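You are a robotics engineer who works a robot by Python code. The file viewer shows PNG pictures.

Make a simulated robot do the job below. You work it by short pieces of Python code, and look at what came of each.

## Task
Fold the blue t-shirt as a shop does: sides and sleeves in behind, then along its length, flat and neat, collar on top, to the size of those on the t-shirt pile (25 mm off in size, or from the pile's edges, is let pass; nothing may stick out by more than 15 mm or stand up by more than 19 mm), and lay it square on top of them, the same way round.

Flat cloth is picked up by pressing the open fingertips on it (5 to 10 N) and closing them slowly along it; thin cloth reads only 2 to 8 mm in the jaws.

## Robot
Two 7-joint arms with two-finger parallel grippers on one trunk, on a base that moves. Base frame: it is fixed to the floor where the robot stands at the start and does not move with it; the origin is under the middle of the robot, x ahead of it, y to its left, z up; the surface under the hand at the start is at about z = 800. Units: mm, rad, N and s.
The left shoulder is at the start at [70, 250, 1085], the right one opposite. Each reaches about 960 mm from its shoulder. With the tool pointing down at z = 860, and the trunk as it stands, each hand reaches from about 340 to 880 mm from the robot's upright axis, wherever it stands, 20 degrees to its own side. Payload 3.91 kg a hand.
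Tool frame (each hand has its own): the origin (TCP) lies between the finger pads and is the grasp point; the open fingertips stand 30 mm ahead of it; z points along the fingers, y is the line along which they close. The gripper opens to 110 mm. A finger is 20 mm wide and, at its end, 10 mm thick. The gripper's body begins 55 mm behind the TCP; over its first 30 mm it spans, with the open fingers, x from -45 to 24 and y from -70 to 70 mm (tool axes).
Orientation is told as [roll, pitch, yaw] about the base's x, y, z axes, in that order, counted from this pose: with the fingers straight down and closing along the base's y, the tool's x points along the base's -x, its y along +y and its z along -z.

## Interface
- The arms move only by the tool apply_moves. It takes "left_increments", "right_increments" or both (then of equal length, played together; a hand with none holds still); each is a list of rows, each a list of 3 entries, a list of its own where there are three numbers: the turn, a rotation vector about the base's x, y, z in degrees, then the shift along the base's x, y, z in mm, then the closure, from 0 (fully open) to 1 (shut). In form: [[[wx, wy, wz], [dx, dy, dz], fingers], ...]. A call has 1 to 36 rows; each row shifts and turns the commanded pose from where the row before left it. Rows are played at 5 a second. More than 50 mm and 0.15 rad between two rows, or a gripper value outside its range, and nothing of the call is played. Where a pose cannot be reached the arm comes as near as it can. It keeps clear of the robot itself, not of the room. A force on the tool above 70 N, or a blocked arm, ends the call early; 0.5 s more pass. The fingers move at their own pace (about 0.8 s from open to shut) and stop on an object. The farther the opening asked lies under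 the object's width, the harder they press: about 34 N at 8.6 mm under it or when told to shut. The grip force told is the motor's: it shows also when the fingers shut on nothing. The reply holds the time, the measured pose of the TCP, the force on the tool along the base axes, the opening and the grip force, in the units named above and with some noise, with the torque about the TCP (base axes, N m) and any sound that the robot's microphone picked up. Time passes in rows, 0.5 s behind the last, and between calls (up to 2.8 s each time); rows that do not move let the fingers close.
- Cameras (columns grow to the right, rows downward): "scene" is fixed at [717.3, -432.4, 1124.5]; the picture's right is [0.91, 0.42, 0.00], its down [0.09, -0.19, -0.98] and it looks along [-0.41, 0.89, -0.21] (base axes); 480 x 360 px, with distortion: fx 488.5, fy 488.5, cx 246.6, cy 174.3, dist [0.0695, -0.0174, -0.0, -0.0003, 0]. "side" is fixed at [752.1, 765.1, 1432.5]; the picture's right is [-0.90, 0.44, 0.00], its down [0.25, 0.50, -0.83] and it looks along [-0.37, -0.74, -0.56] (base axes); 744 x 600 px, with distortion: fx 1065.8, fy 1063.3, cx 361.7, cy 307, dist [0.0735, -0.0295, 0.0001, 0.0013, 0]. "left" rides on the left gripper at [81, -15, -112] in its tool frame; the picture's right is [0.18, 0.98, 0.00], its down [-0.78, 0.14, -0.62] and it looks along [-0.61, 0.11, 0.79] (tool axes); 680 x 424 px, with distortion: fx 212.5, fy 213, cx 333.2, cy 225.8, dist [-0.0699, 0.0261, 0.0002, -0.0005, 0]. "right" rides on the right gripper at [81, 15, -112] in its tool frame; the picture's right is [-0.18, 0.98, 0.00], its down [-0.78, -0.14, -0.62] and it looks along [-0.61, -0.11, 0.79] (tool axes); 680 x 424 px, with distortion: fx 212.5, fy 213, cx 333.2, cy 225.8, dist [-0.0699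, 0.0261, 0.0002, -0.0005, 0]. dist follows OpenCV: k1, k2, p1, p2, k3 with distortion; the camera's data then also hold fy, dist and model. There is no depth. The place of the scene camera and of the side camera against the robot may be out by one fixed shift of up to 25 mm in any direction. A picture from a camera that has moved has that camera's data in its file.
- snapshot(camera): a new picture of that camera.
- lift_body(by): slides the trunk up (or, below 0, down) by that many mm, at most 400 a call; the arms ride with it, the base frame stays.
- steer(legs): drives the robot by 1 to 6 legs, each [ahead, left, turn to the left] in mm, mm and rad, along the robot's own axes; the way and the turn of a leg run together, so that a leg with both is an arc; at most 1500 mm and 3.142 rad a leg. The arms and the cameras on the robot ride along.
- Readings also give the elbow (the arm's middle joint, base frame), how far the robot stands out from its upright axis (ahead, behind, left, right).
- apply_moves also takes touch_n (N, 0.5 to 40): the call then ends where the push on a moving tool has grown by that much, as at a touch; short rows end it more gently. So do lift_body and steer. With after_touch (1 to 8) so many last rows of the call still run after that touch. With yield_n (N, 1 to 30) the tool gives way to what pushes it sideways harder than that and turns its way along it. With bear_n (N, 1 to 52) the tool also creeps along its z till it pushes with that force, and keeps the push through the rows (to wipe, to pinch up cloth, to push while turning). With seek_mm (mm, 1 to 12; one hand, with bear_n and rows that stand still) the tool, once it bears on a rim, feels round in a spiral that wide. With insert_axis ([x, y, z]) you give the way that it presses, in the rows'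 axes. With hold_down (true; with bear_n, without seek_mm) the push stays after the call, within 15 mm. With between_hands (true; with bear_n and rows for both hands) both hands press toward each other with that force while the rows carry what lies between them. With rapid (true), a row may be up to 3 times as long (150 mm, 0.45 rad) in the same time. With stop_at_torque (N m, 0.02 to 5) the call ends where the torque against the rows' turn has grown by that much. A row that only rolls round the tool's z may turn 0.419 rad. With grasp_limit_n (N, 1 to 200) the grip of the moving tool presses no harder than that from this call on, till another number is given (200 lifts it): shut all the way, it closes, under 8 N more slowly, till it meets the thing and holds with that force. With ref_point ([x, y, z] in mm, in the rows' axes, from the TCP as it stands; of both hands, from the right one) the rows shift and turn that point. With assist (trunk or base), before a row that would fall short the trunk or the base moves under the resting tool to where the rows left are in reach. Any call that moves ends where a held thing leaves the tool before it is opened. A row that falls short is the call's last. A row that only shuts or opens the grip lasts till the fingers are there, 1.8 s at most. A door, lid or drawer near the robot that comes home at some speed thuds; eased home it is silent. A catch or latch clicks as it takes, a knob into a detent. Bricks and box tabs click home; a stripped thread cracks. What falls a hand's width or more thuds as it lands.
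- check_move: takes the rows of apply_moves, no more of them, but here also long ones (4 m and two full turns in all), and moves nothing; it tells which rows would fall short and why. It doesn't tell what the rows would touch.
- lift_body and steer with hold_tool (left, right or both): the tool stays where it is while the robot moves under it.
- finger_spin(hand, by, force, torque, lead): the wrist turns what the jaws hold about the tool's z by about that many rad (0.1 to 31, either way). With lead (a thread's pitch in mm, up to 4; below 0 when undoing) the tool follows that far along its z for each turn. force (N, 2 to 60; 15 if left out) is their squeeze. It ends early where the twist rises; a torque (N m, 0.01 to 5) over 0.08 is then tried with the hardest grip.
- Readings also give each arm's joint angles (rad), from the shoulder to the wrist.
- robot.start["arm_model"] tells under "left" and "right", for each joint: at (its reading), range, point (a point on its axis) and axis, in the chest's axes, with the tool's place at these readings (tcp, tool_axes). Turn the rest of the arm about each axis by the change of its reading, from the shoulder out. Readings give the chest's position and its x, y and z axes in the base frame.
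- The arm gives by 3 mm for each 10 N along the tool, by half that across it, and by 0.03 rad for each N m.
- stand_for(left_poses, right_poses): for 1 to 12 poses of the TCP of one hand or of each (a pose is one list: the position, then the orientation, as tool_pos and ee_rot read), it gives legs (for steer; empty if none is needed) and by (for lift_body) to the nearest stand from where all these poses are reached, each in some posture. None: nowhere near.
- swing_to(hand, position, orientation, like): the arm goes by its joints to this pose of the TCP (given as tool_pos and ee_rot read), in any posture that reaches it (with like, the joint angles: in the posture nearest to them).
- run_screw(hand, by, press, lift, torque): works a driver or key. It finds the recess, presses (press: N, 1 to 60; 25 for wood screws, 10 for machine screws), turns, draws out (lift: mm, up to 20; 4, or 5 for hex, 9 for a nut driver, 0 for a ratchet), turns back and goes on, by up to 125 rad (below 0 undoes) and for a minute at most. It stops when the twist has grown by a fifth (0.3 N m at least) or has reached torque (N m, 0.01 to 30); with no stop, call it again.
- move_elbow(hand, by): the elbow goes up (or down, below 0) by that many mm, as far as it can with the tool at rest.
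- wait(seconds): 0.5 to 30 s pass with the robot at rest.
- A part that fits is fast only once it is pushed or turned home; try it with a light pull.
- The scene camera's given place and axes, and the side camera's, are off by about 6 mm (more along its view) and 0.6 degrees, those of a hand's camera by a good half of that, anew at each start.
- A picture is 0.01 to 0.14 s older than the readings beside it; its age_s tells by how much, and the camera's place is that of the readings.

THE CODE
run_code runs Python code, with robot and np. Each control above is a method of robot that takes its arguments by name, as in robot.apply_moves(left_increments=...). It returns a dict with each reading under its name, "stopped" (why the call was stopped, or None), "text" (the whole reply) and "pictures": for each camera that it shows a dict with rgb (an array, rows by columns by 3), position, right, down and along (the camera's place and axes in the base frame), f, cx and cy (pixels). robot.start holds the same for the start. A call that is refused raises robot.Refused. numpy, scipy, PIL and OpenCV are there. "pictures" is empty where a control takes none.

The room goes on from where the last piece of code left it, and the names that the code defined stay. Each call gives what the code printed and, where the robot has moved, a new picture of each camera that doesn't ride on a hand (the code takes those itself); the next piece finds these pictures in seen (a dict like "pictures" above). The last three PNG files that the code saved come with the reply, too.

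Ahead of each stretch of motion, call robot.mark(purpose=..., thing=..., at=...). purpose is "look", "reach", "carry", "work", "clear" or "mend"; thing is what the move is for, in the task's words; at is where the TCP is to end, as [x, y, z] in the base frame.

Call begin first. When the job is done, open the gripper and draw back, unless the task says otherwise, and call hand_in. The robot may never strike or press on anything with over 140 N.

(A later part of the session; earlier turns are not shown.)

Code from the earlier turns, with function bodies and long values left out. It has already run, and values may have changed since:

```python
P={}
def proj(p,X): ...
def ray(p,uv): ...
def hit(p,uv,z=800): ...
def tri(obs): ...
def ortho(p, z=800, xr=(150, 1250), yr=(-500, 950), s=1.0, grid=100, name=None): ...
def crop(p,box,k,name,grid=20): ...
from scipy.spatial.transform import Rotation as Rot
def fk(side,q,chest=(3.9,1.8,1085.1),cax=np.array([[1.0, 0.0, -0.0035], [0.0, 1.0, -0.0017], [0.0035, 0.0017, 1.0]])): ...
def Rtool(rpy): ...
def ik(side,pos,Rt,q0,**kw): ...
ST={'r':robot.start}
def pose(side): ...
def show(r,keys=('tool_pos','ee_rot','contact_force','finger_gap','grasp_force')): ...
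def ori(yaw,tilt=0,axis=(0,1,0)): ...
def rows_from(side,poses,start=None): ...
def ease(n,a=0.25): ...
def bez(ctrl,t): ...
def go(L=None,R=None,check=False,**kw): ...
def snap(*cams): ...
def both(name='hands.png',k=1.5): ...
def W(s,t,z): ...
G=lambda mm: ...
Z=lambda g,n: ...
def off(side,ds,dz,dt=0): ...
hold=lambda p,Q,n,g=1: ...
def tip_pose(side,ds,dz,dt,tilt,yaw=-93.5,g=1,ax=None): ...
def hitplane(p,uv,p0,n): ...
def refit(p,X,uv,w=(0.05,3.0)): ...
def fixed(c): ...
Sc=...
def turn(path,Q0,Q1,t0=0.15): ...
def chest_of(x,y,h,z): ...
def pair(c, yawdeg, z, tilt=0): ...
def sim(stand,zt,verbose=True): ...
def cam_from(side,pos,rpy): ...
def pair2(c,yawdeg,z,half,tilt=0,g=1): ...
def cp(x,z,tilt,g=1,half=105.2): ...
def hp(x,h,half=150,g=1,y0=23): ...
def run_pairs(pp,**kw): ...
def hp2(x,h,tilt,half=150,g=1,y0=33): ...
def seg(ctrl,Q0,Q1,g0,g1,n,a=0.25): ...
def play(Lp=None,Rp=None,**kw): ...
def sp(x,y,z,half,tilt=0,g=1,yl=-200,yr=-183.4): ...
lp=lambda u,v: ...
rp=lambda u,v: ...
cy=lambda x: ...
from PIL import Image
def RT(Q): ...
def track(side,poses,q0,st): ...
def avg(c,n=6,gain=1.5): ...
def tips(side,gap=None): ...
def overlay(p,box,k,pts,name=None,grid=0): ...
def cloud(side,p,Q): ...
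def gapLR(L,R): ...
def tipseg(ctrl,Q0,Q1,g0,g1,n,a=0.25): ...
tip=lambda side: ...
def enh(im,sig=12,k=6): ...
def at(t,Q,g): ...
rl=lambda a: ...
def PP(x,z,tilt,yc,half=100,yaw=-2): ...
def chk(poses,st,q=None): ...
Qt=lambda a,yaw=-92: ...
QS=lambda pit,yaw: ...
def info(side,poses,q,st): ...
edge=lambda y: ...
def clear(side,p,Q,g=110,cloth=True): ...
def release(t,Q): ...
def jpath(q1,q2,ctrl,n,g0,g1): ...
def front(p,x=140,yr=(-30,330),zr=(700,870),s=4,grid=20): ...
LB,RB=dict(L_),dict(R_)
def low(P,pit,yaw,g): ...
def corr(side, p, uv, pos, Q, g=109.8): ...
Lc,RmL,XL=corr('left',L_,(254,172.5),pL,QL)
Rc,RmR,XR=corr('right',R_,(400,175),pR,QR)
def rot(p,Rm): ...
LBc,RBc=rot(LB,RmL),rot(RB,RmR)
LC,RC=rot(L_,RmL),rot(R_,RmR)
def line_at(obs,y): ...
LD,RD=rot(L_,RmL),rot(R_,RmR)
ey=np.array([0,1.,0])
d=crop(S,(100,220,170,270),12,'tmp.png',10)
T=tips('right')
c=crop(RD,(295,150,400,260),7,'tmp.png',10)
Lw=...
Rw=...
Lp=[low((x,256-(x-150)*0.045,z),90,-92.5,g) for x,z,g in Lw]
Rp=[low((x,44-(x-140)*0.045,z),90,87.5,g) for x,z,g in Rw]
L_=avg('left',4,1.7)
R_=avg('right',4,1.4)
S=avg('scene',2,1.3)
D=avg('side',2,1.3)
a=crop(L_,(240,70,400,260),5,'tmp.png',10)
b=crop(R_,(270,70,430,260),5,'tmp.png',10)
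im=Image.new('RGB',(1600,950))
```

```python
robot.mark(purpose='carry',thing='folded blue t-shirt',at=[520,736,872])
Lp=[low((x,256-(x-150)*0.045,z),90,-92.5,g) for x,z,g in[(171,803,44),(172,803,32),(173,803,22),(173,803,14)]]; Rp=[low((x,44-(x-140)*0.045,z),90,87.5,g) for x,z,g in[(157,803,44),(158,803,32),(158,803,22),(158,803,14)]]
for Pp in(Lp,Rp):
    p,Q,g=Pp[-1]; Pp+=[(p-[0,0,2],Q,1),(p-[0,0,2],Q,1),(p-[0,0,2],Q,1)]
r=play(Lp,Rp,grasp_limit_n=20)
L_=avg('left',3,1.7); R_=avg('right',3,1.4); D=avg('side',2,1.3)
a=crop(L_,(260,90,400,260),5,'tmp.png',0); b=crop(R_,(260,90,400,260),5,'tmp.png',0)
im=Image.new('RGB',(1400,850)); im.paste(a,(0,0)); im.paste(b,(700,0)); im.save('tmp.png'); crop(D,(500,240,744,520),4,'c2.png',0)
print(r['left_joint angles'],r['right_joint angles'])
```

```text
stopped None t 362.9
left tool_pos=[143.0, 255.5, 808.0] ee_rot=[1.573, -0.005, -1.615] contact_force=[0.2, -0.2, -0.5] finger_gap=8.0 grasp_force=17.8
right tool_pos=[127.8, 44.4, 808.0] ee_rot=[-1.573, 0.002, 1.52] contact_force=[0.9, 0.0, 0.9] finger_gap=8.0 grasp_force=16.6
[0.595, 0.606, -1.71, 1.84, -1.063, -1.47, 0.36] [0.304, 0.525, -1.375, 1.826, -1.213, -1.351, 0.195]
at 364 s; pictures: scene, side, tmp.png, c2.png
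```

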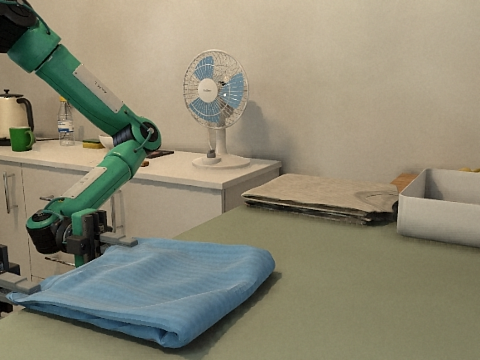

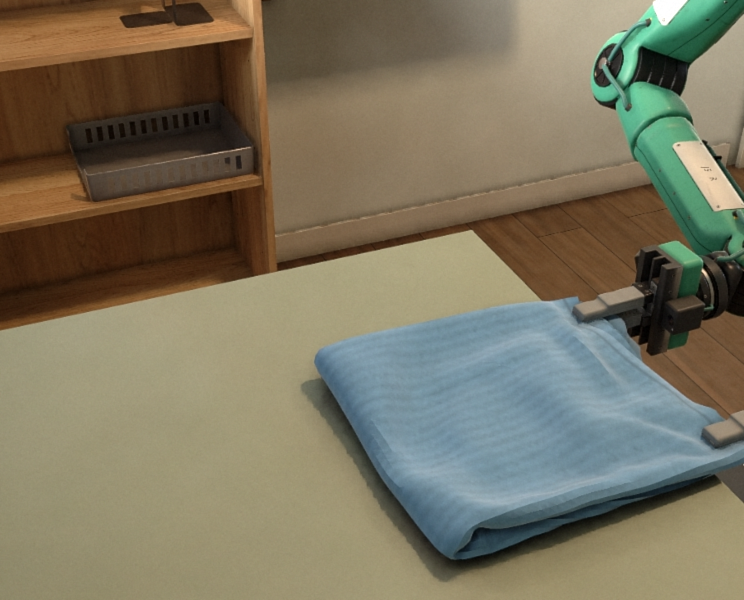

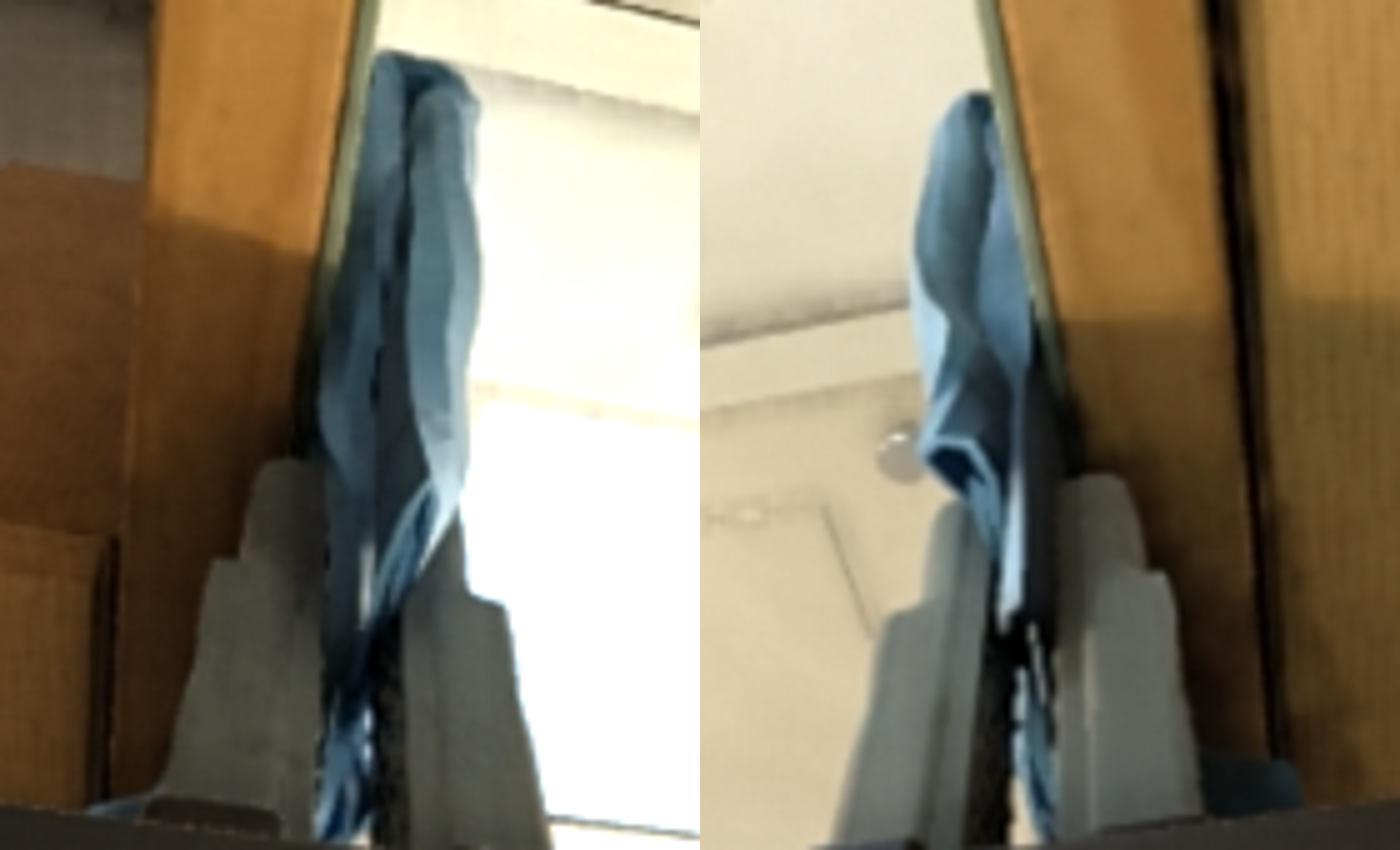

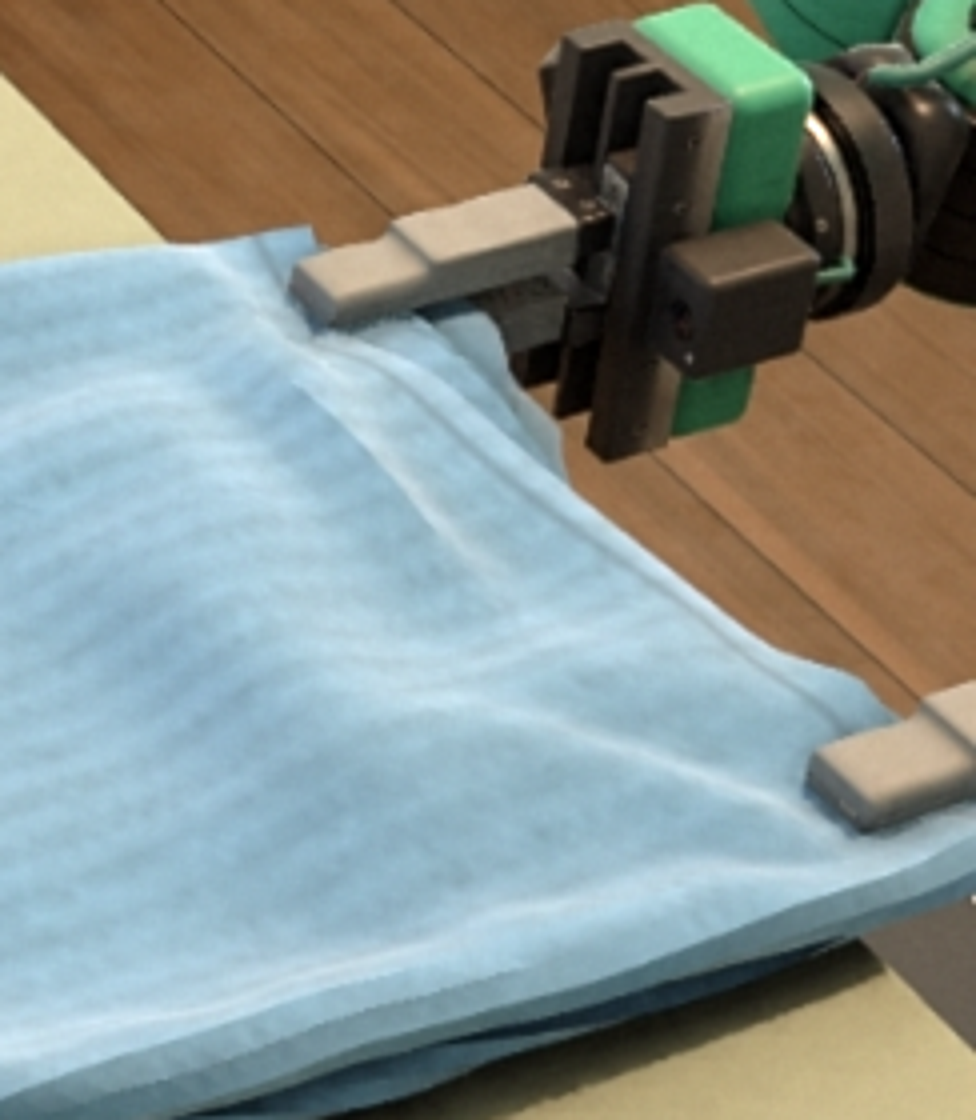

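```python
r=ST['r']; qL=np.array(r['left_joint angles']); qR=np.array(r['right_joint angles'])
PA=np.radians(-2.3); pa=np.array([np.cos(PA),np.sin(PA),0]); pb=np.array([-pa[1],pa[0],0]); P0c=np.array([218,749,0.])
def pairF(c,yawdeg,pit,half=110,d=4.0,g=1):
    # c: midpoint of the fingertips; pit: 90 = level forward, 0 = down, <0 = pointing back; right hand set back along its fingers by 2d
    a=np.radians(yawdeg); eb=np.array([-np.sin(a),np.cos(a),0]); out=[]
    for sg,yw in((1,-90),(-1,90)):
        Q=ori(yawdeg+yw,-pit,eb); ax_=Q.apply([0,0,-1]); out.append((np.array(c,float)+sg*half*eb+sg*d*ax_-30*ax_,Q,g))
    return out
def onp(u,z,pit,**k): return pairF(P0c+u*pa+[0,0,z],-2.3,pit,**k)
place=[onp(0,1150,-15),onp(40,1080,-20),onp(170,960,-25),onp(290,850,-25)]
fan=np.array([-85,999,1068.])
def armclear(side,q,st):
    p,M,pts=fk(side,q,**chest_of(*st)); C=np.vstack([np.linspace(pts[1],pts[3],8),np.linspace(pts[3],pts[5],8),np.linspace(pts[5],p,4)])
    df=np.linalg.norm(C-fan,axis=1).min()-125-65
    ch=chest_of(*st); E=(C[8:]-np.array(ch['chest']))@ch['cax'].T
    db=np.linalg.norm(np.maximum(0,np.maximum(np.array([-100,-175,-170])-E,E-np.array([140,175,120]))),axis=1).min()-60
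    return df,db,pts[3]
res=[]
q0L=np.array([1.2,0.5,-1.5,1.8,1.0,-1.6,-0.5])
for bx in(-80,-40,0):
  for by in(330,380,430):
    for h in(15,22,30):
      for tz in(1350,1420):
        st=(bx,by,h,tz); o=[]
        for k,s in enumerate(('left','right')):
            t=track(s,[p[k][:2] for p in place],q0L,st); cl=[armclear(s,q,st) for q in t[2]]
            o+=[t[0],t[1],min(c[0] for c in cl),min(c[1] for c in cl)]
        if o[0]<1 and o[4]<1: res.append((st,np.round(o,2)))
for st,o in res: print(st,o)
```

```text
(-80, 430, 15, 1350) [  0.     0.13  63.21 249.56   0.     0.25 297.3  142.1 ]
(-40, 380, 15, 1350) [  0.     0.15  70.56 263.93   0.     0.22 297.3  116.55]
(-40, 380, 22, 1350) [  0.     0.1   50.72 245.15   0.     0.25 297.3  136.2 ]
(-40, 430, 15, 1350) [  0.     0.15  74.79 223.2    0.     0.26 297.3  103.47]
(-40, 430, 15, 1420) [  0.     0.24 123.37 232.89   0.     0.24 297.3  116.73]
(-40, 430, 22, 1350) [  0.     0.11  56.78 232.62   0.     0.29 297.3  117.47]
(0, 330, 15, 1350) [  0.     0.17  79.21 289.63   0.     0.08 297.3  104.39]
(0, 330, 22, 1350) [  0.     0.12  57.7  267.29   0.     0.2  297.3  120.03]
(0, 380, 15, 1350) [  0.     0.17  81.75 244.15   0.     0.19 297.3   78.86]
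(0, 380, 15, 1420) [  0.     0.23 133.47 251.5    0.     0.19 297.3   94.02]
(0, 380, 22, 1350) [  0.     0.12  60.08 248.02   0.     0.25 297.3   99.11]
(0, 380, 22, 1420) [  0.     0.26 106.98 234.28   0.     0.23 297.3  112.71]
(0, 380, 30, 1350) [  0.     0.08  40.67 235.15   0.     0.28 297.3  117.96]
(0, 430, 15, 1350) [  0.     0.13  86.86 200.33   0.     0.26 297.3   64.83]
(0, 430, 15, 1420) [  0.     0.14 136.57 209.     0.     0.22 297.3   80.58]
(0, 430, 22, 1350) [  0.     0.13  67.16 206.71   0.     0.29 297.3   80.38]
(0, 430, 22, 1420) [  0.     0.22 113.02 216.74   0.     0.24 297.3   95.41]
(0, 430, 30, 1350) [  0.     0.09  49.19 220.93   0.     0.33 297.3   92.96]
at 364 s; pictures: none, as the robot has not moved
```

```python
L_=avg('left',4,2.2); R_=avg('right',4,2.0)
q=dict(LB); q['rgb']=np.clip(LB['rgb']*1.3,0,255).astype(np.uint8)
a=crop(q,(0,0,340,424),2,'tmp.png',20); b=crop(L_,(0,0,340,424),2,'tmp.png',20)
im=Image.new('RGB',(1360,848)); im.paste(a,(0,0)); im.paste(b,(680,0)); im.save('c1.png')
q=dict(RB); q['rgb']=np.clip(RB['rgb']*1.4,0,255).astype(np.uint8)
a=crop(q,(340,0,680,424),2,'tmp.png',20); b=crop(R_,(340,0,680,424),2,'tmp.png',20)
im=Image.new('RGB',(1360,848)); im.paste(a,(0,0)); im.paste(b,(680,0)); im.save('tmp.png')
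st=(0,400,16,1420)
for k,s in enumerate(('left','right')):
    t=track(s,[p[k][:2] for p in place],q0L,st); print(s,t[:2]); [print(q,armclear(s,q,st)) for q in t[2]]
```

```text
left (np.float64(0.0), np.float64(0.2))
[ 1.24  1.41 -1.43  2.31  1.56 -1.69 -0.98] (np.float64(147.82046077606083), np.float64(234.73730765465388), array([ -31.39, 1056.52, 1397.44]))
[ 1.16  1.23 -1.5   2.11  1.48 -1.66 -0.99] (np.float64(131.20159485538318), np.float64(271.82692923688023), array([  33.13, 1052.51, 1361.86]))
[ 1.09  0.81 -1.56  1.53  1.43 -1.62 -1.15] (np.float64(146.41447141444496), np.float64(324.4853912900923), array([ 169.97,  994.91, 1288.41]))
[ 1.03  0.36 -1.58  0.72  1.41 -1.5  -1.49] (np.float64(215.65914197204512), np.float64(261.757240974726), array([ 281.  ,  865.98, 1227.19]))
right (np.float64(0.0), np.float64(0.22))
[ 1.07 -0.13 -1.37  1.9   1.37 -1.79  0.71] (np.float64(297.30029301718406), np.float64(91.22856701146341), array([ 452.39,  340.93, 1235.66]))
[ 0.99 -0.02 -1.41  1.79  1.34 -1.68  0.49] (np.float64(315.5533195526113), np.float64(151.8593403030988), array([ 452.05,  295.53, 1203.25]))
[ 0.93  0.07 -1.4   1.37  1.36 -1.55 -0.  ] (np.float64(421.53490935239984), np.float64(211.2003140477541), array([ 449.33,  259.56, 1183.59]))
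[ 0.93 -0.1  -1.39  0.68  1.37 -1.43 -0.52] (np.float64(542.6456022576822), np.float64(194.9098341971028), array([ 428.35,  322.66, 1187.19]))
at 364 s; pictures: c1.png, tmp.png
```

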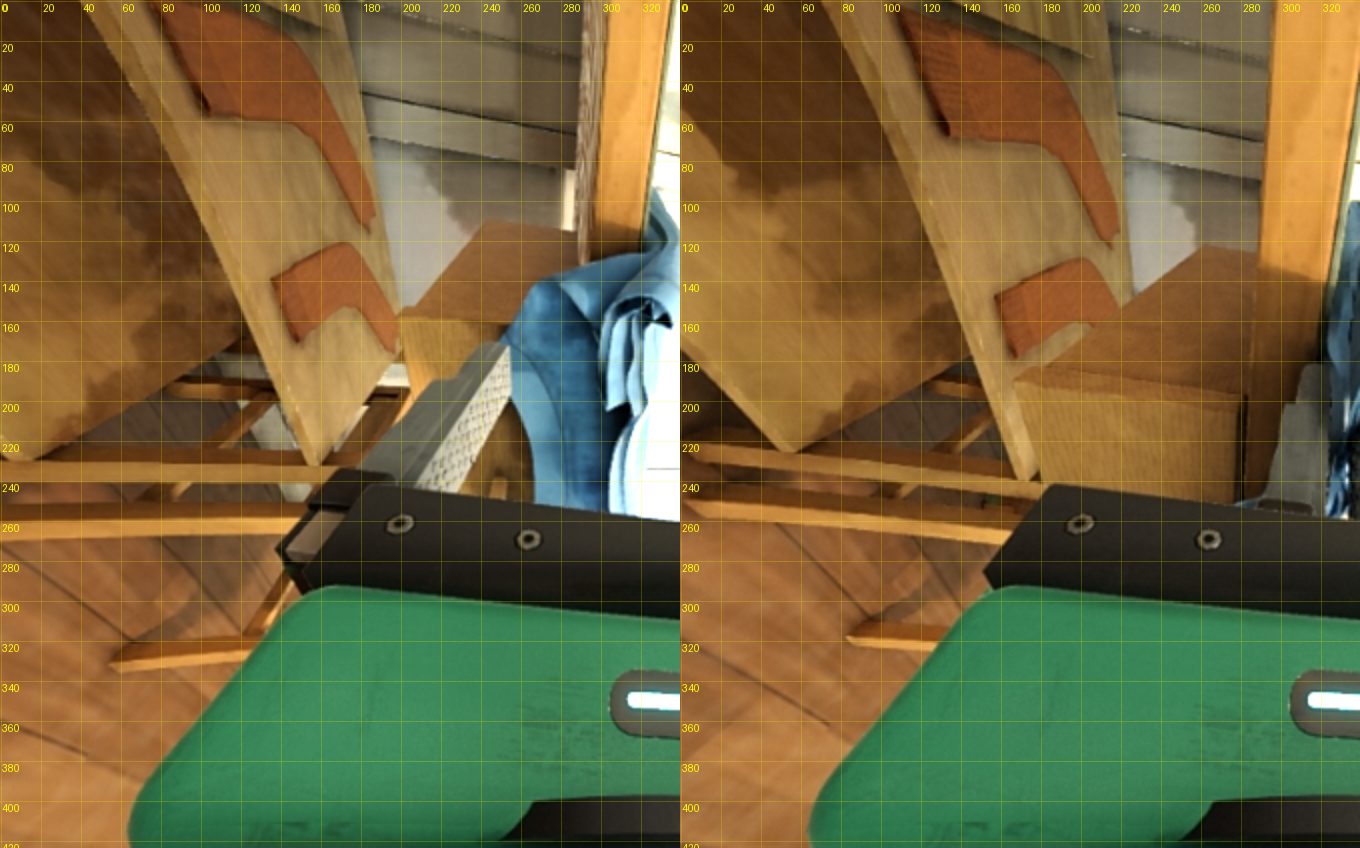

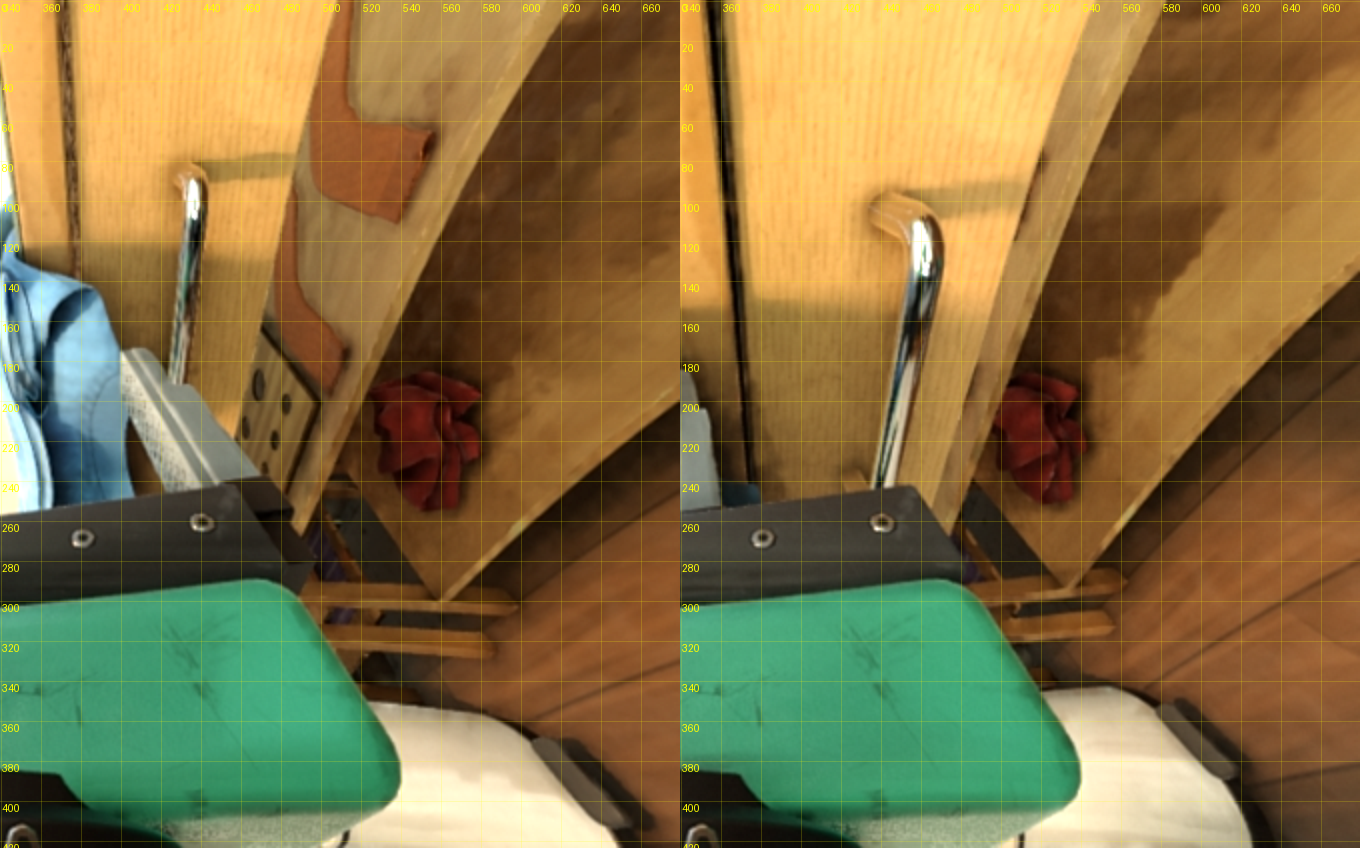

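```python
Rn=rot(R_,RmR); Ln=rot(L_,RmL)
print('pedal bin base',[hit(RBc,uv,0).round(0) for uv in[(600,362),(610,369),(635,385),(655,415)]])
print('pedal bin base',[hit(Rn,uv,0).round(0) for uv in[(570,347),(585,353),(615,380),(628,405),(630,423)]])
print('leg',hit(RBc,(597,305),0).round(0),hit(Rn,(561,292),0).round(0),hit(RBc,(586,324),0).round(0))
print('low shelf L corner',tri([(RBc,(561,299)),(Rn,(533,293))]))
print('low shelf R corner',tri([(LBc,(15,230)),(Ln,(56,226))]))
print('mid shelf R corner',tri([(LBc,(159,232)),(Ln,(174,240))]))
print('low front edge',line_at([(RBc,(678,194),(561,299)),(Rn,(678,135),(533,293)),(LBc,(0,226),(15,230)),(Ln,(0,165),(56,226))],400))
print('mid front edge',line_at([(RBc,(620,2),(495,262)),(Rn,(581,2),(475,268)),(LBc,(47,2),(145,232)),(Ln,(70,2),(170,240))],400))
a=ortho(Rn,0,(-300,700),(0,1300),1,100); a.save('o1.png')
```

```text
pedal bin base [array([396., 960.,   0.]), array([372., 947.,   0.]), array([323., 916.,   0.]), array([268., 944.,   0.])]
pedal bin base [array([396., 970.,   0.]), array([361., 934.,   0.]), array([283., 928.,   0.]), array([237., 972.,   0.]), array([ 210., 1026.,    0.])]
leg [512. 787.   0.] [520. 789.   0.] [495. 886.   0.]
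low shelf L corner (array([534.02, 793.78,  91.28]), [np.float64(2.8512011186108994), np.float64(2.8512011186107764)])
low shelf R corner (array([ 466.41, -155.04,  142.92]), [np.float64(0.13775505724460854), np.float64(0.13775505724445064)])
mid shelf R corner (array([ 465.93, -153.35,  436.04]), [np.float64(0.48673852077816326), np.float64(0.4867385207782905)])
low front edge [-140.08  989.01]
mid front edge [424.68 461.  ]
at 364 s; pictures: o1.png
```

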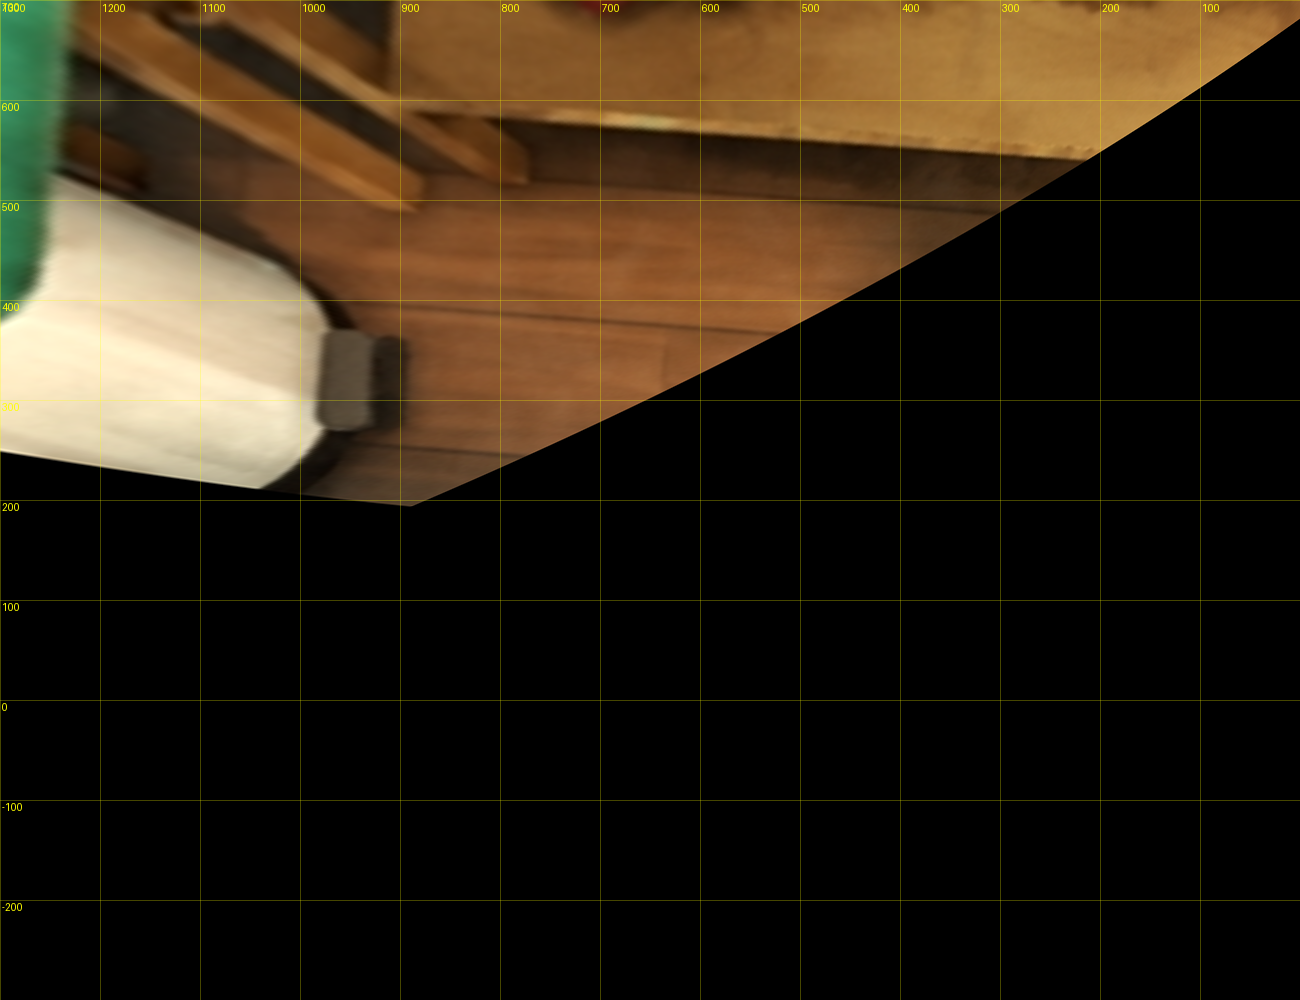

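```python
print('wall at',hit(S,(282,163),802).round(0),hit(S,(60,139),802).round(0))
pL,QL=pose('left'); pR,QR=pose('right'); tl,tr=tip('left'),tip('right'); c0=(tl+tr)/2; print(c0)
def pathF(ctrl,yaws,pits,halfs,n,a=0.25,g=1):
    T=np.linspace(0,1,200); C=np.array([bez([np.array(c,float) for c in ctrl],t) for t in T]); Sx=np.r_[0,np.cumsum(np.linalg.norm(np.diff(C,axis=0),axis=1))]
    Lp=[];Rp=[]
    for t in ease(n,a):
        c=np.array([np.interp(t*Sx[-1],Sx,C[:,k]) for k in range(3)]); f=lambda v:np.interp(t,np.linspace(0,1,len(v)),v)
        l,r_=pairF(c,f(yaws),f(pits),f(halfs),g=g); Lp.append(l); Rp.append(r_)
    return Lp,Rp
l,r_=pairF(c0,-2.2,90,105.6); print(l[0]-pL,r_[0]-pR)
Lp,Rp=pathF([c0,c0+[8,0,80],[205,160,975]],[-2.2,-2.2],[90,55,22],[105.6,109,110],10)
r=play(Lp,Rp)
if r:
    print(r['left_joint angles'],r['right_joint angles'],r['left_elbow'],r['right_elbow'])
    D=avg('side',2,1.3); S=avg('scene',2,1.3); crop(S,(0,120,320,360),4,'c1.png',0); crop(D,(260,100,744,600),2,'tmp.png',0); both()
```

```text
wall at [ 109. 1194.  802.] [-1102.  1347.   802.]
[165.37 148.53 808.07]
[ 0.44 -0.45  0.07] [-0.46 -0.09  0.07]
too long left_increments 26.90277680835196 9.210805176530444
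at 364 s; pictures: none, as the robot has not moved
```

```python
Lp,Rp=pathF([c0,c0+[8,0,80],[205,160,975]],[-2.2,-2.2],[90,55,22],[105.6,109,110],11,0.2)
r=play(Lp,Rp)
if r:
    print(r['left_joint angles'],r['right_joint angles'],r['left_elbow'],r['right_elbow'])
    D=avg('side',2,1.3); S=avg('scene',2,1.3); crop(S,(0,120,320,360),4,'c1.png',0); crop(D,(260,100,744,600),2,'tmp.png',0); both()
```

```text
stopped None t 366.5
left tool_pos=[199.7, 270.0, 998.7] ee_rot=[0.383, 0.005, -1.609] contact_force=[-0.1, -0.9, -1.0] finger_gap=7.6 grasp_force=25.5
right tool_pos=[188.7, 51.0, 1006.9] ee_rot=[-0.379, -0.005, 1.53] contact_force=[1.0, 1.1, -0.4] finger_gap=7.6 grasp_force=19.1
[1.08, 0.644, -1.168, 2.098, 0.897, -1.724, -0.346] [0.833, 0.382, -0.873, 2.08, 0.648, -2.016, -0.452] [25.0, 616.9, 1084.9] [8.0, -244.0, 990.1]
at 369 s; pictures: scene, side, c1.png, tmp.png, hands.png
```

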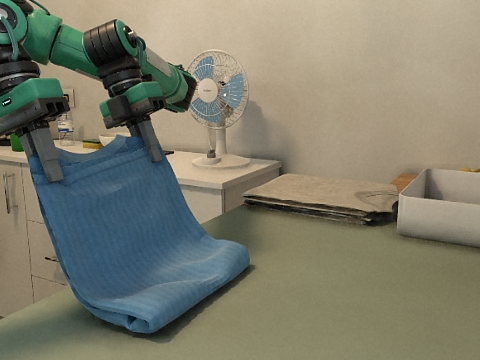

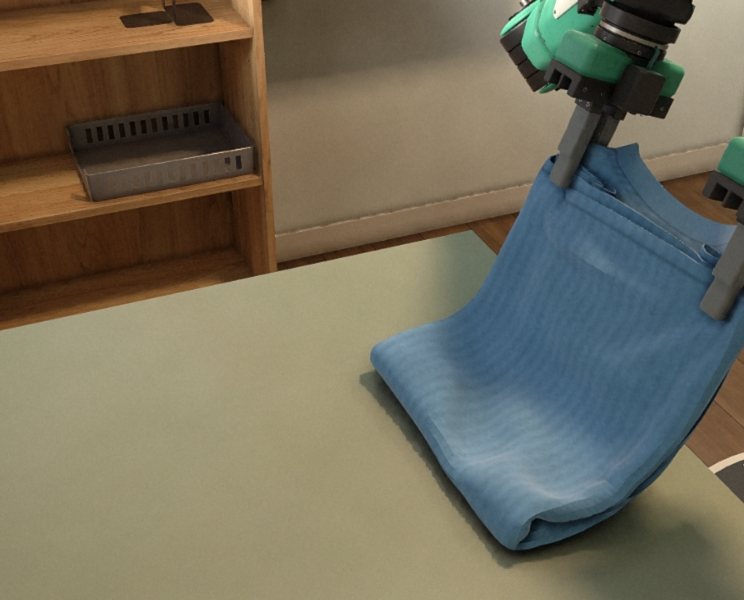

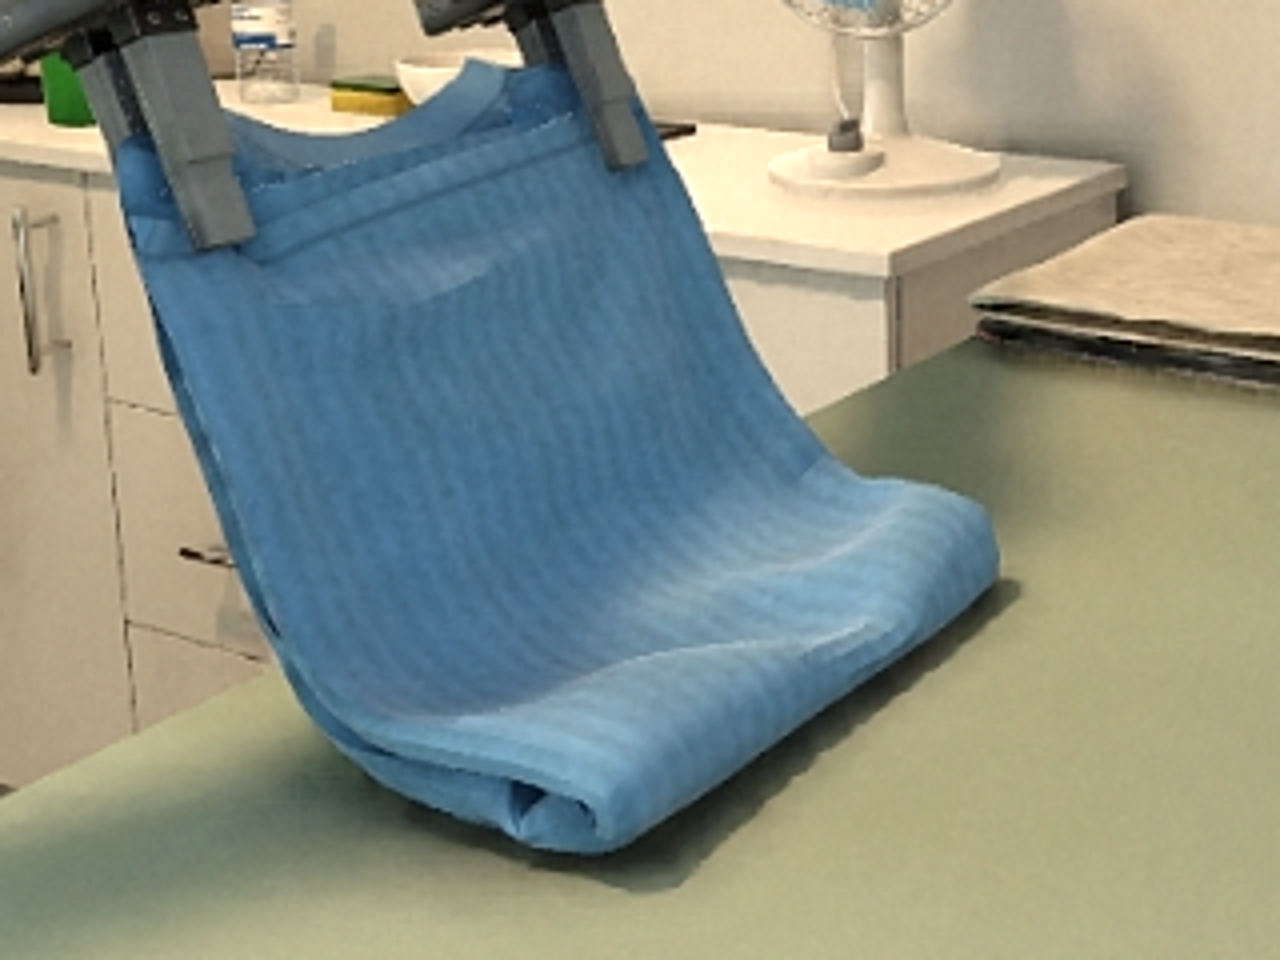

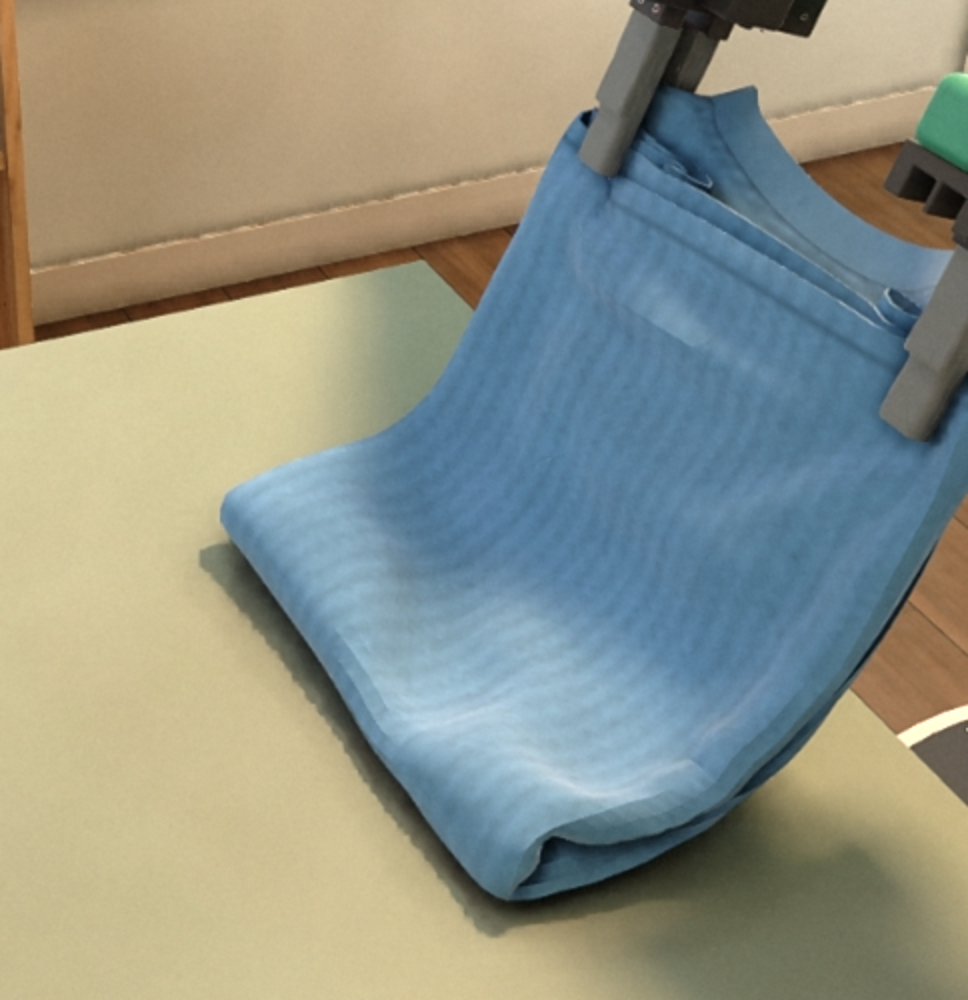

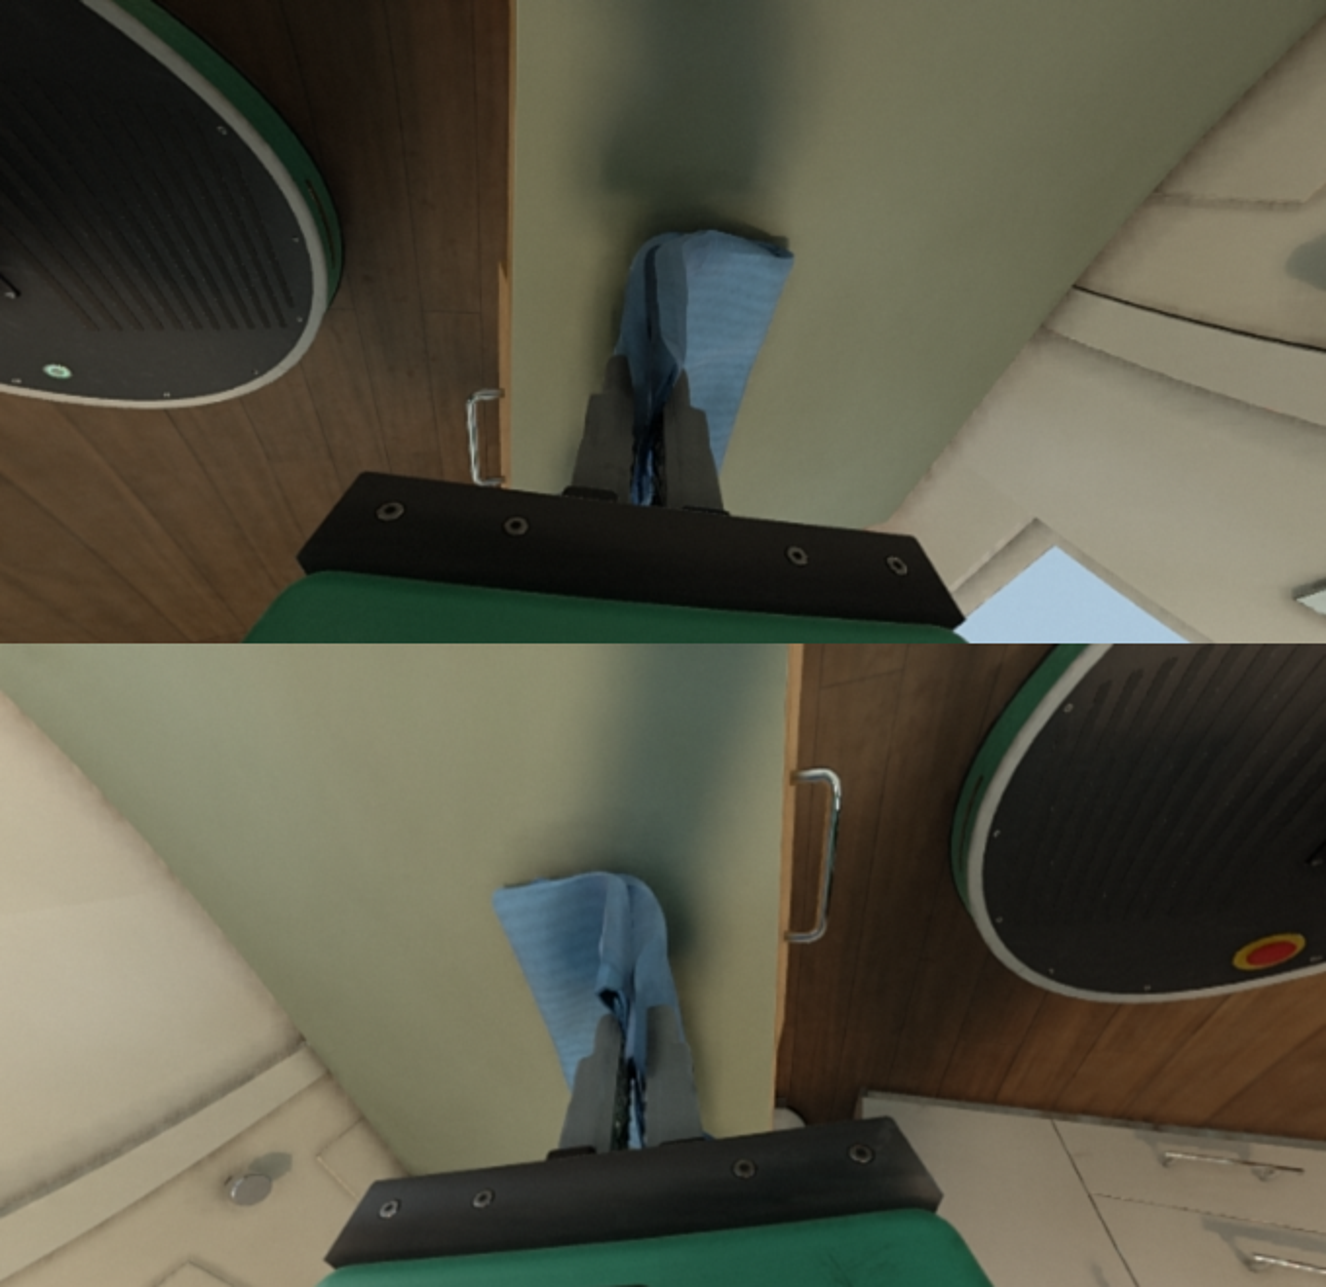

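```python
r=robot.lift_body(by=190); ST['r']=r; show(r); print(r['robot x, y, heading'],r['chest position'],r['left_elbow'],r['right_elbow'])
D=avg('side',2,1.3); S=avg('scene',2,1.3); crop(S,(0,40,320,360),3,'c1.png',0); crop(D,(300,0,744,500),2,'tmp.png',0)
bx,by,bh=r['robot x, y, heading']; F=np.array([0,390,np.radians(16)])
def to_now(p):
    dh=bh-F[2]; Rz=Rot.from_euler('z',dh); return Rz.apply(np.array(p,float)-[F[0],F[1],0])+[bx,by,0]
cE=to_now(P0c+30*pa+[0,0,1160]); yE=-2.3+np.degrees(bh-F[2]); print(cE,yE)
c0=(tip('left')+tip('right'))/2
Lp,Rp=pathF([c0,cE],[-2.2,yE],[22,-15],[110,110],14,0.35)
print(robot.check_move(left_increments=rows_from('left',Lp),right_increments=rows_from('right',Rp))['text'])
```

```text
stopped None t 372.4
left tool_pos=[200.3, 270.5, 1187.6] ee_rot=[0.383, 0.005, -1.609] contact_force=[-0.4, -0.8, -1.1] finger_gap=7.6 grasp_force=25.7
right tool_pos=[189.6, 50.7, 1196.0] ee_rot=[-0.381, -0.006, 1.531] contact_force=[1.0, 1.1, -0.4] finger_gap=7.6 grasp_force=18.8
[-348.4, 146.2, -0.014] [-339.4, 145.2, 1424.4] [25.2, 617.9, 1277.0] [7.0, -244.0, 1180.2]
[  -7.58  417.04 1160.  ] -19.102140913183153
every row is in reach
at 376 s; pictures: scene, side, c1.png, tmp.png
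```

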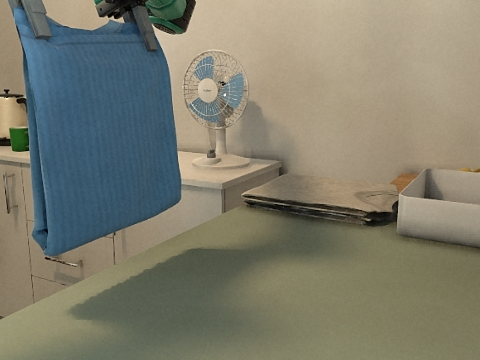

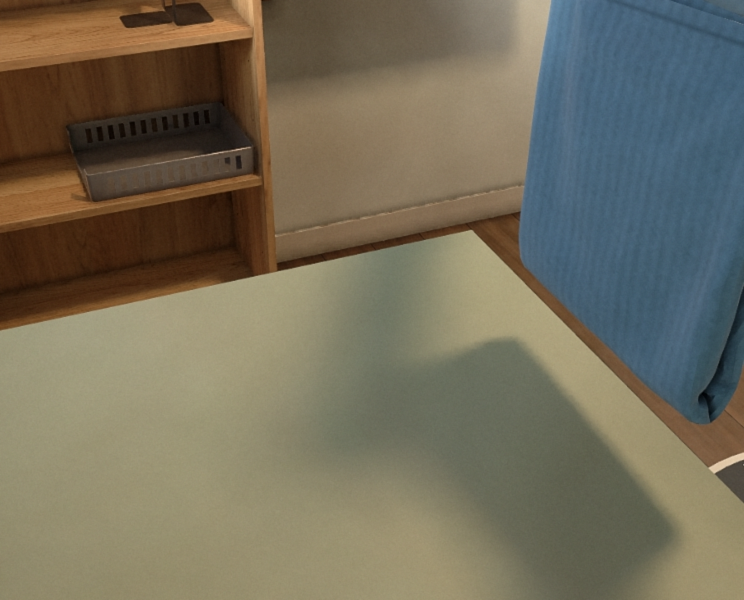

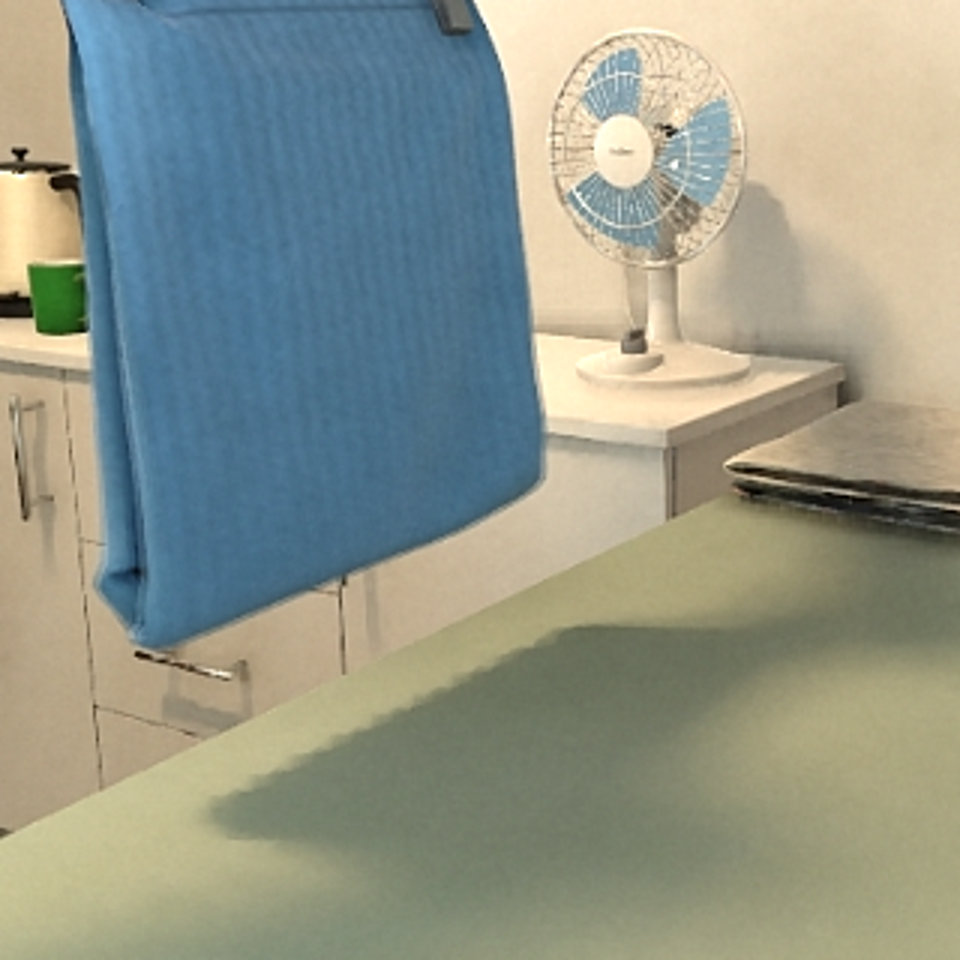

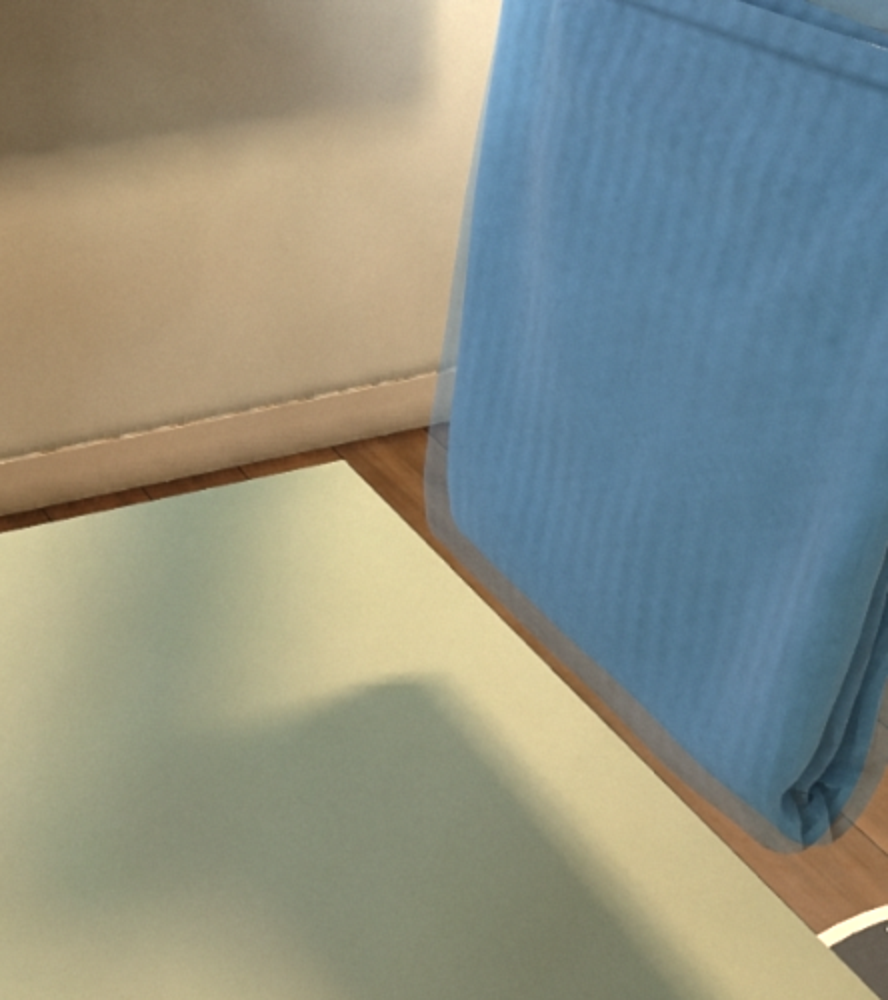

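```python
snap('side','scene'); D=fixed('side'); S=dict(Sc); S['rgb']=P['scene']['rgb']
print(tri([(D,(524,262)),(S,(49,255))]),tri([(D,(708,422)),(S,(180,201))]))
robot.mark(purpose='carry',thing='folded blue t-shirt',at=[520,736,872])
r=play(Lp,Rp)
if r:
    print(r['left_joint angles'],r['right_joint angles'],r['left_elbow'],r['right_elbow'],r['stands out'])
    def to_F(p): return Rot.from_euler('z',F[2]-bh).apply(np.array(p,float)-[bx,by,0])+[F[0],F[1],0]
    print('elbows at the stand',to_F(r['left_elbow']),to_F(r['right_elbow']))
```

```text
(array([215.93,  18.64, 885.43]), [np.float64(2.176321874055057), np.float64(2.1763218740548846)]) (array([241.58, 299.34, 897.58]), [np.float64(2.704520020977863), np.float64(2.7045200209778173)])
stopped None t 379.5
left tool_pos=[34.2, 519.0, 1186.6] ee_rot=[-0.258, -0.005, -1.908] contact_force=[-0.6, -1.0, -0.8] finger_gap=7.6 grasp_force=25.6
right tool_pos=[-36.1, 310.1, 1193.6] ee_rot=[0.259, 0.005, 1.241] contact_force=[0.9, 1.4, -0.1] finger_gap=7.6 grasp_force=18.7
[0.96, 1.328, -1.058, 2.253, 1.552, -1.808, -0.993] [1.232, -0.084, -1.438, 1.868, 1.494, -1.658, 0.675] [-171.0, 776.9, 1368.1] [98.0, -56.1, 1295.0] [530.0, 290.0, 720.0, 310.0]
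elbows at the stand [ -12.49 1045.06 1368.1 ] [ 485.82  325.38 1295.  ]
at 380 s; pictures: scene, side
```

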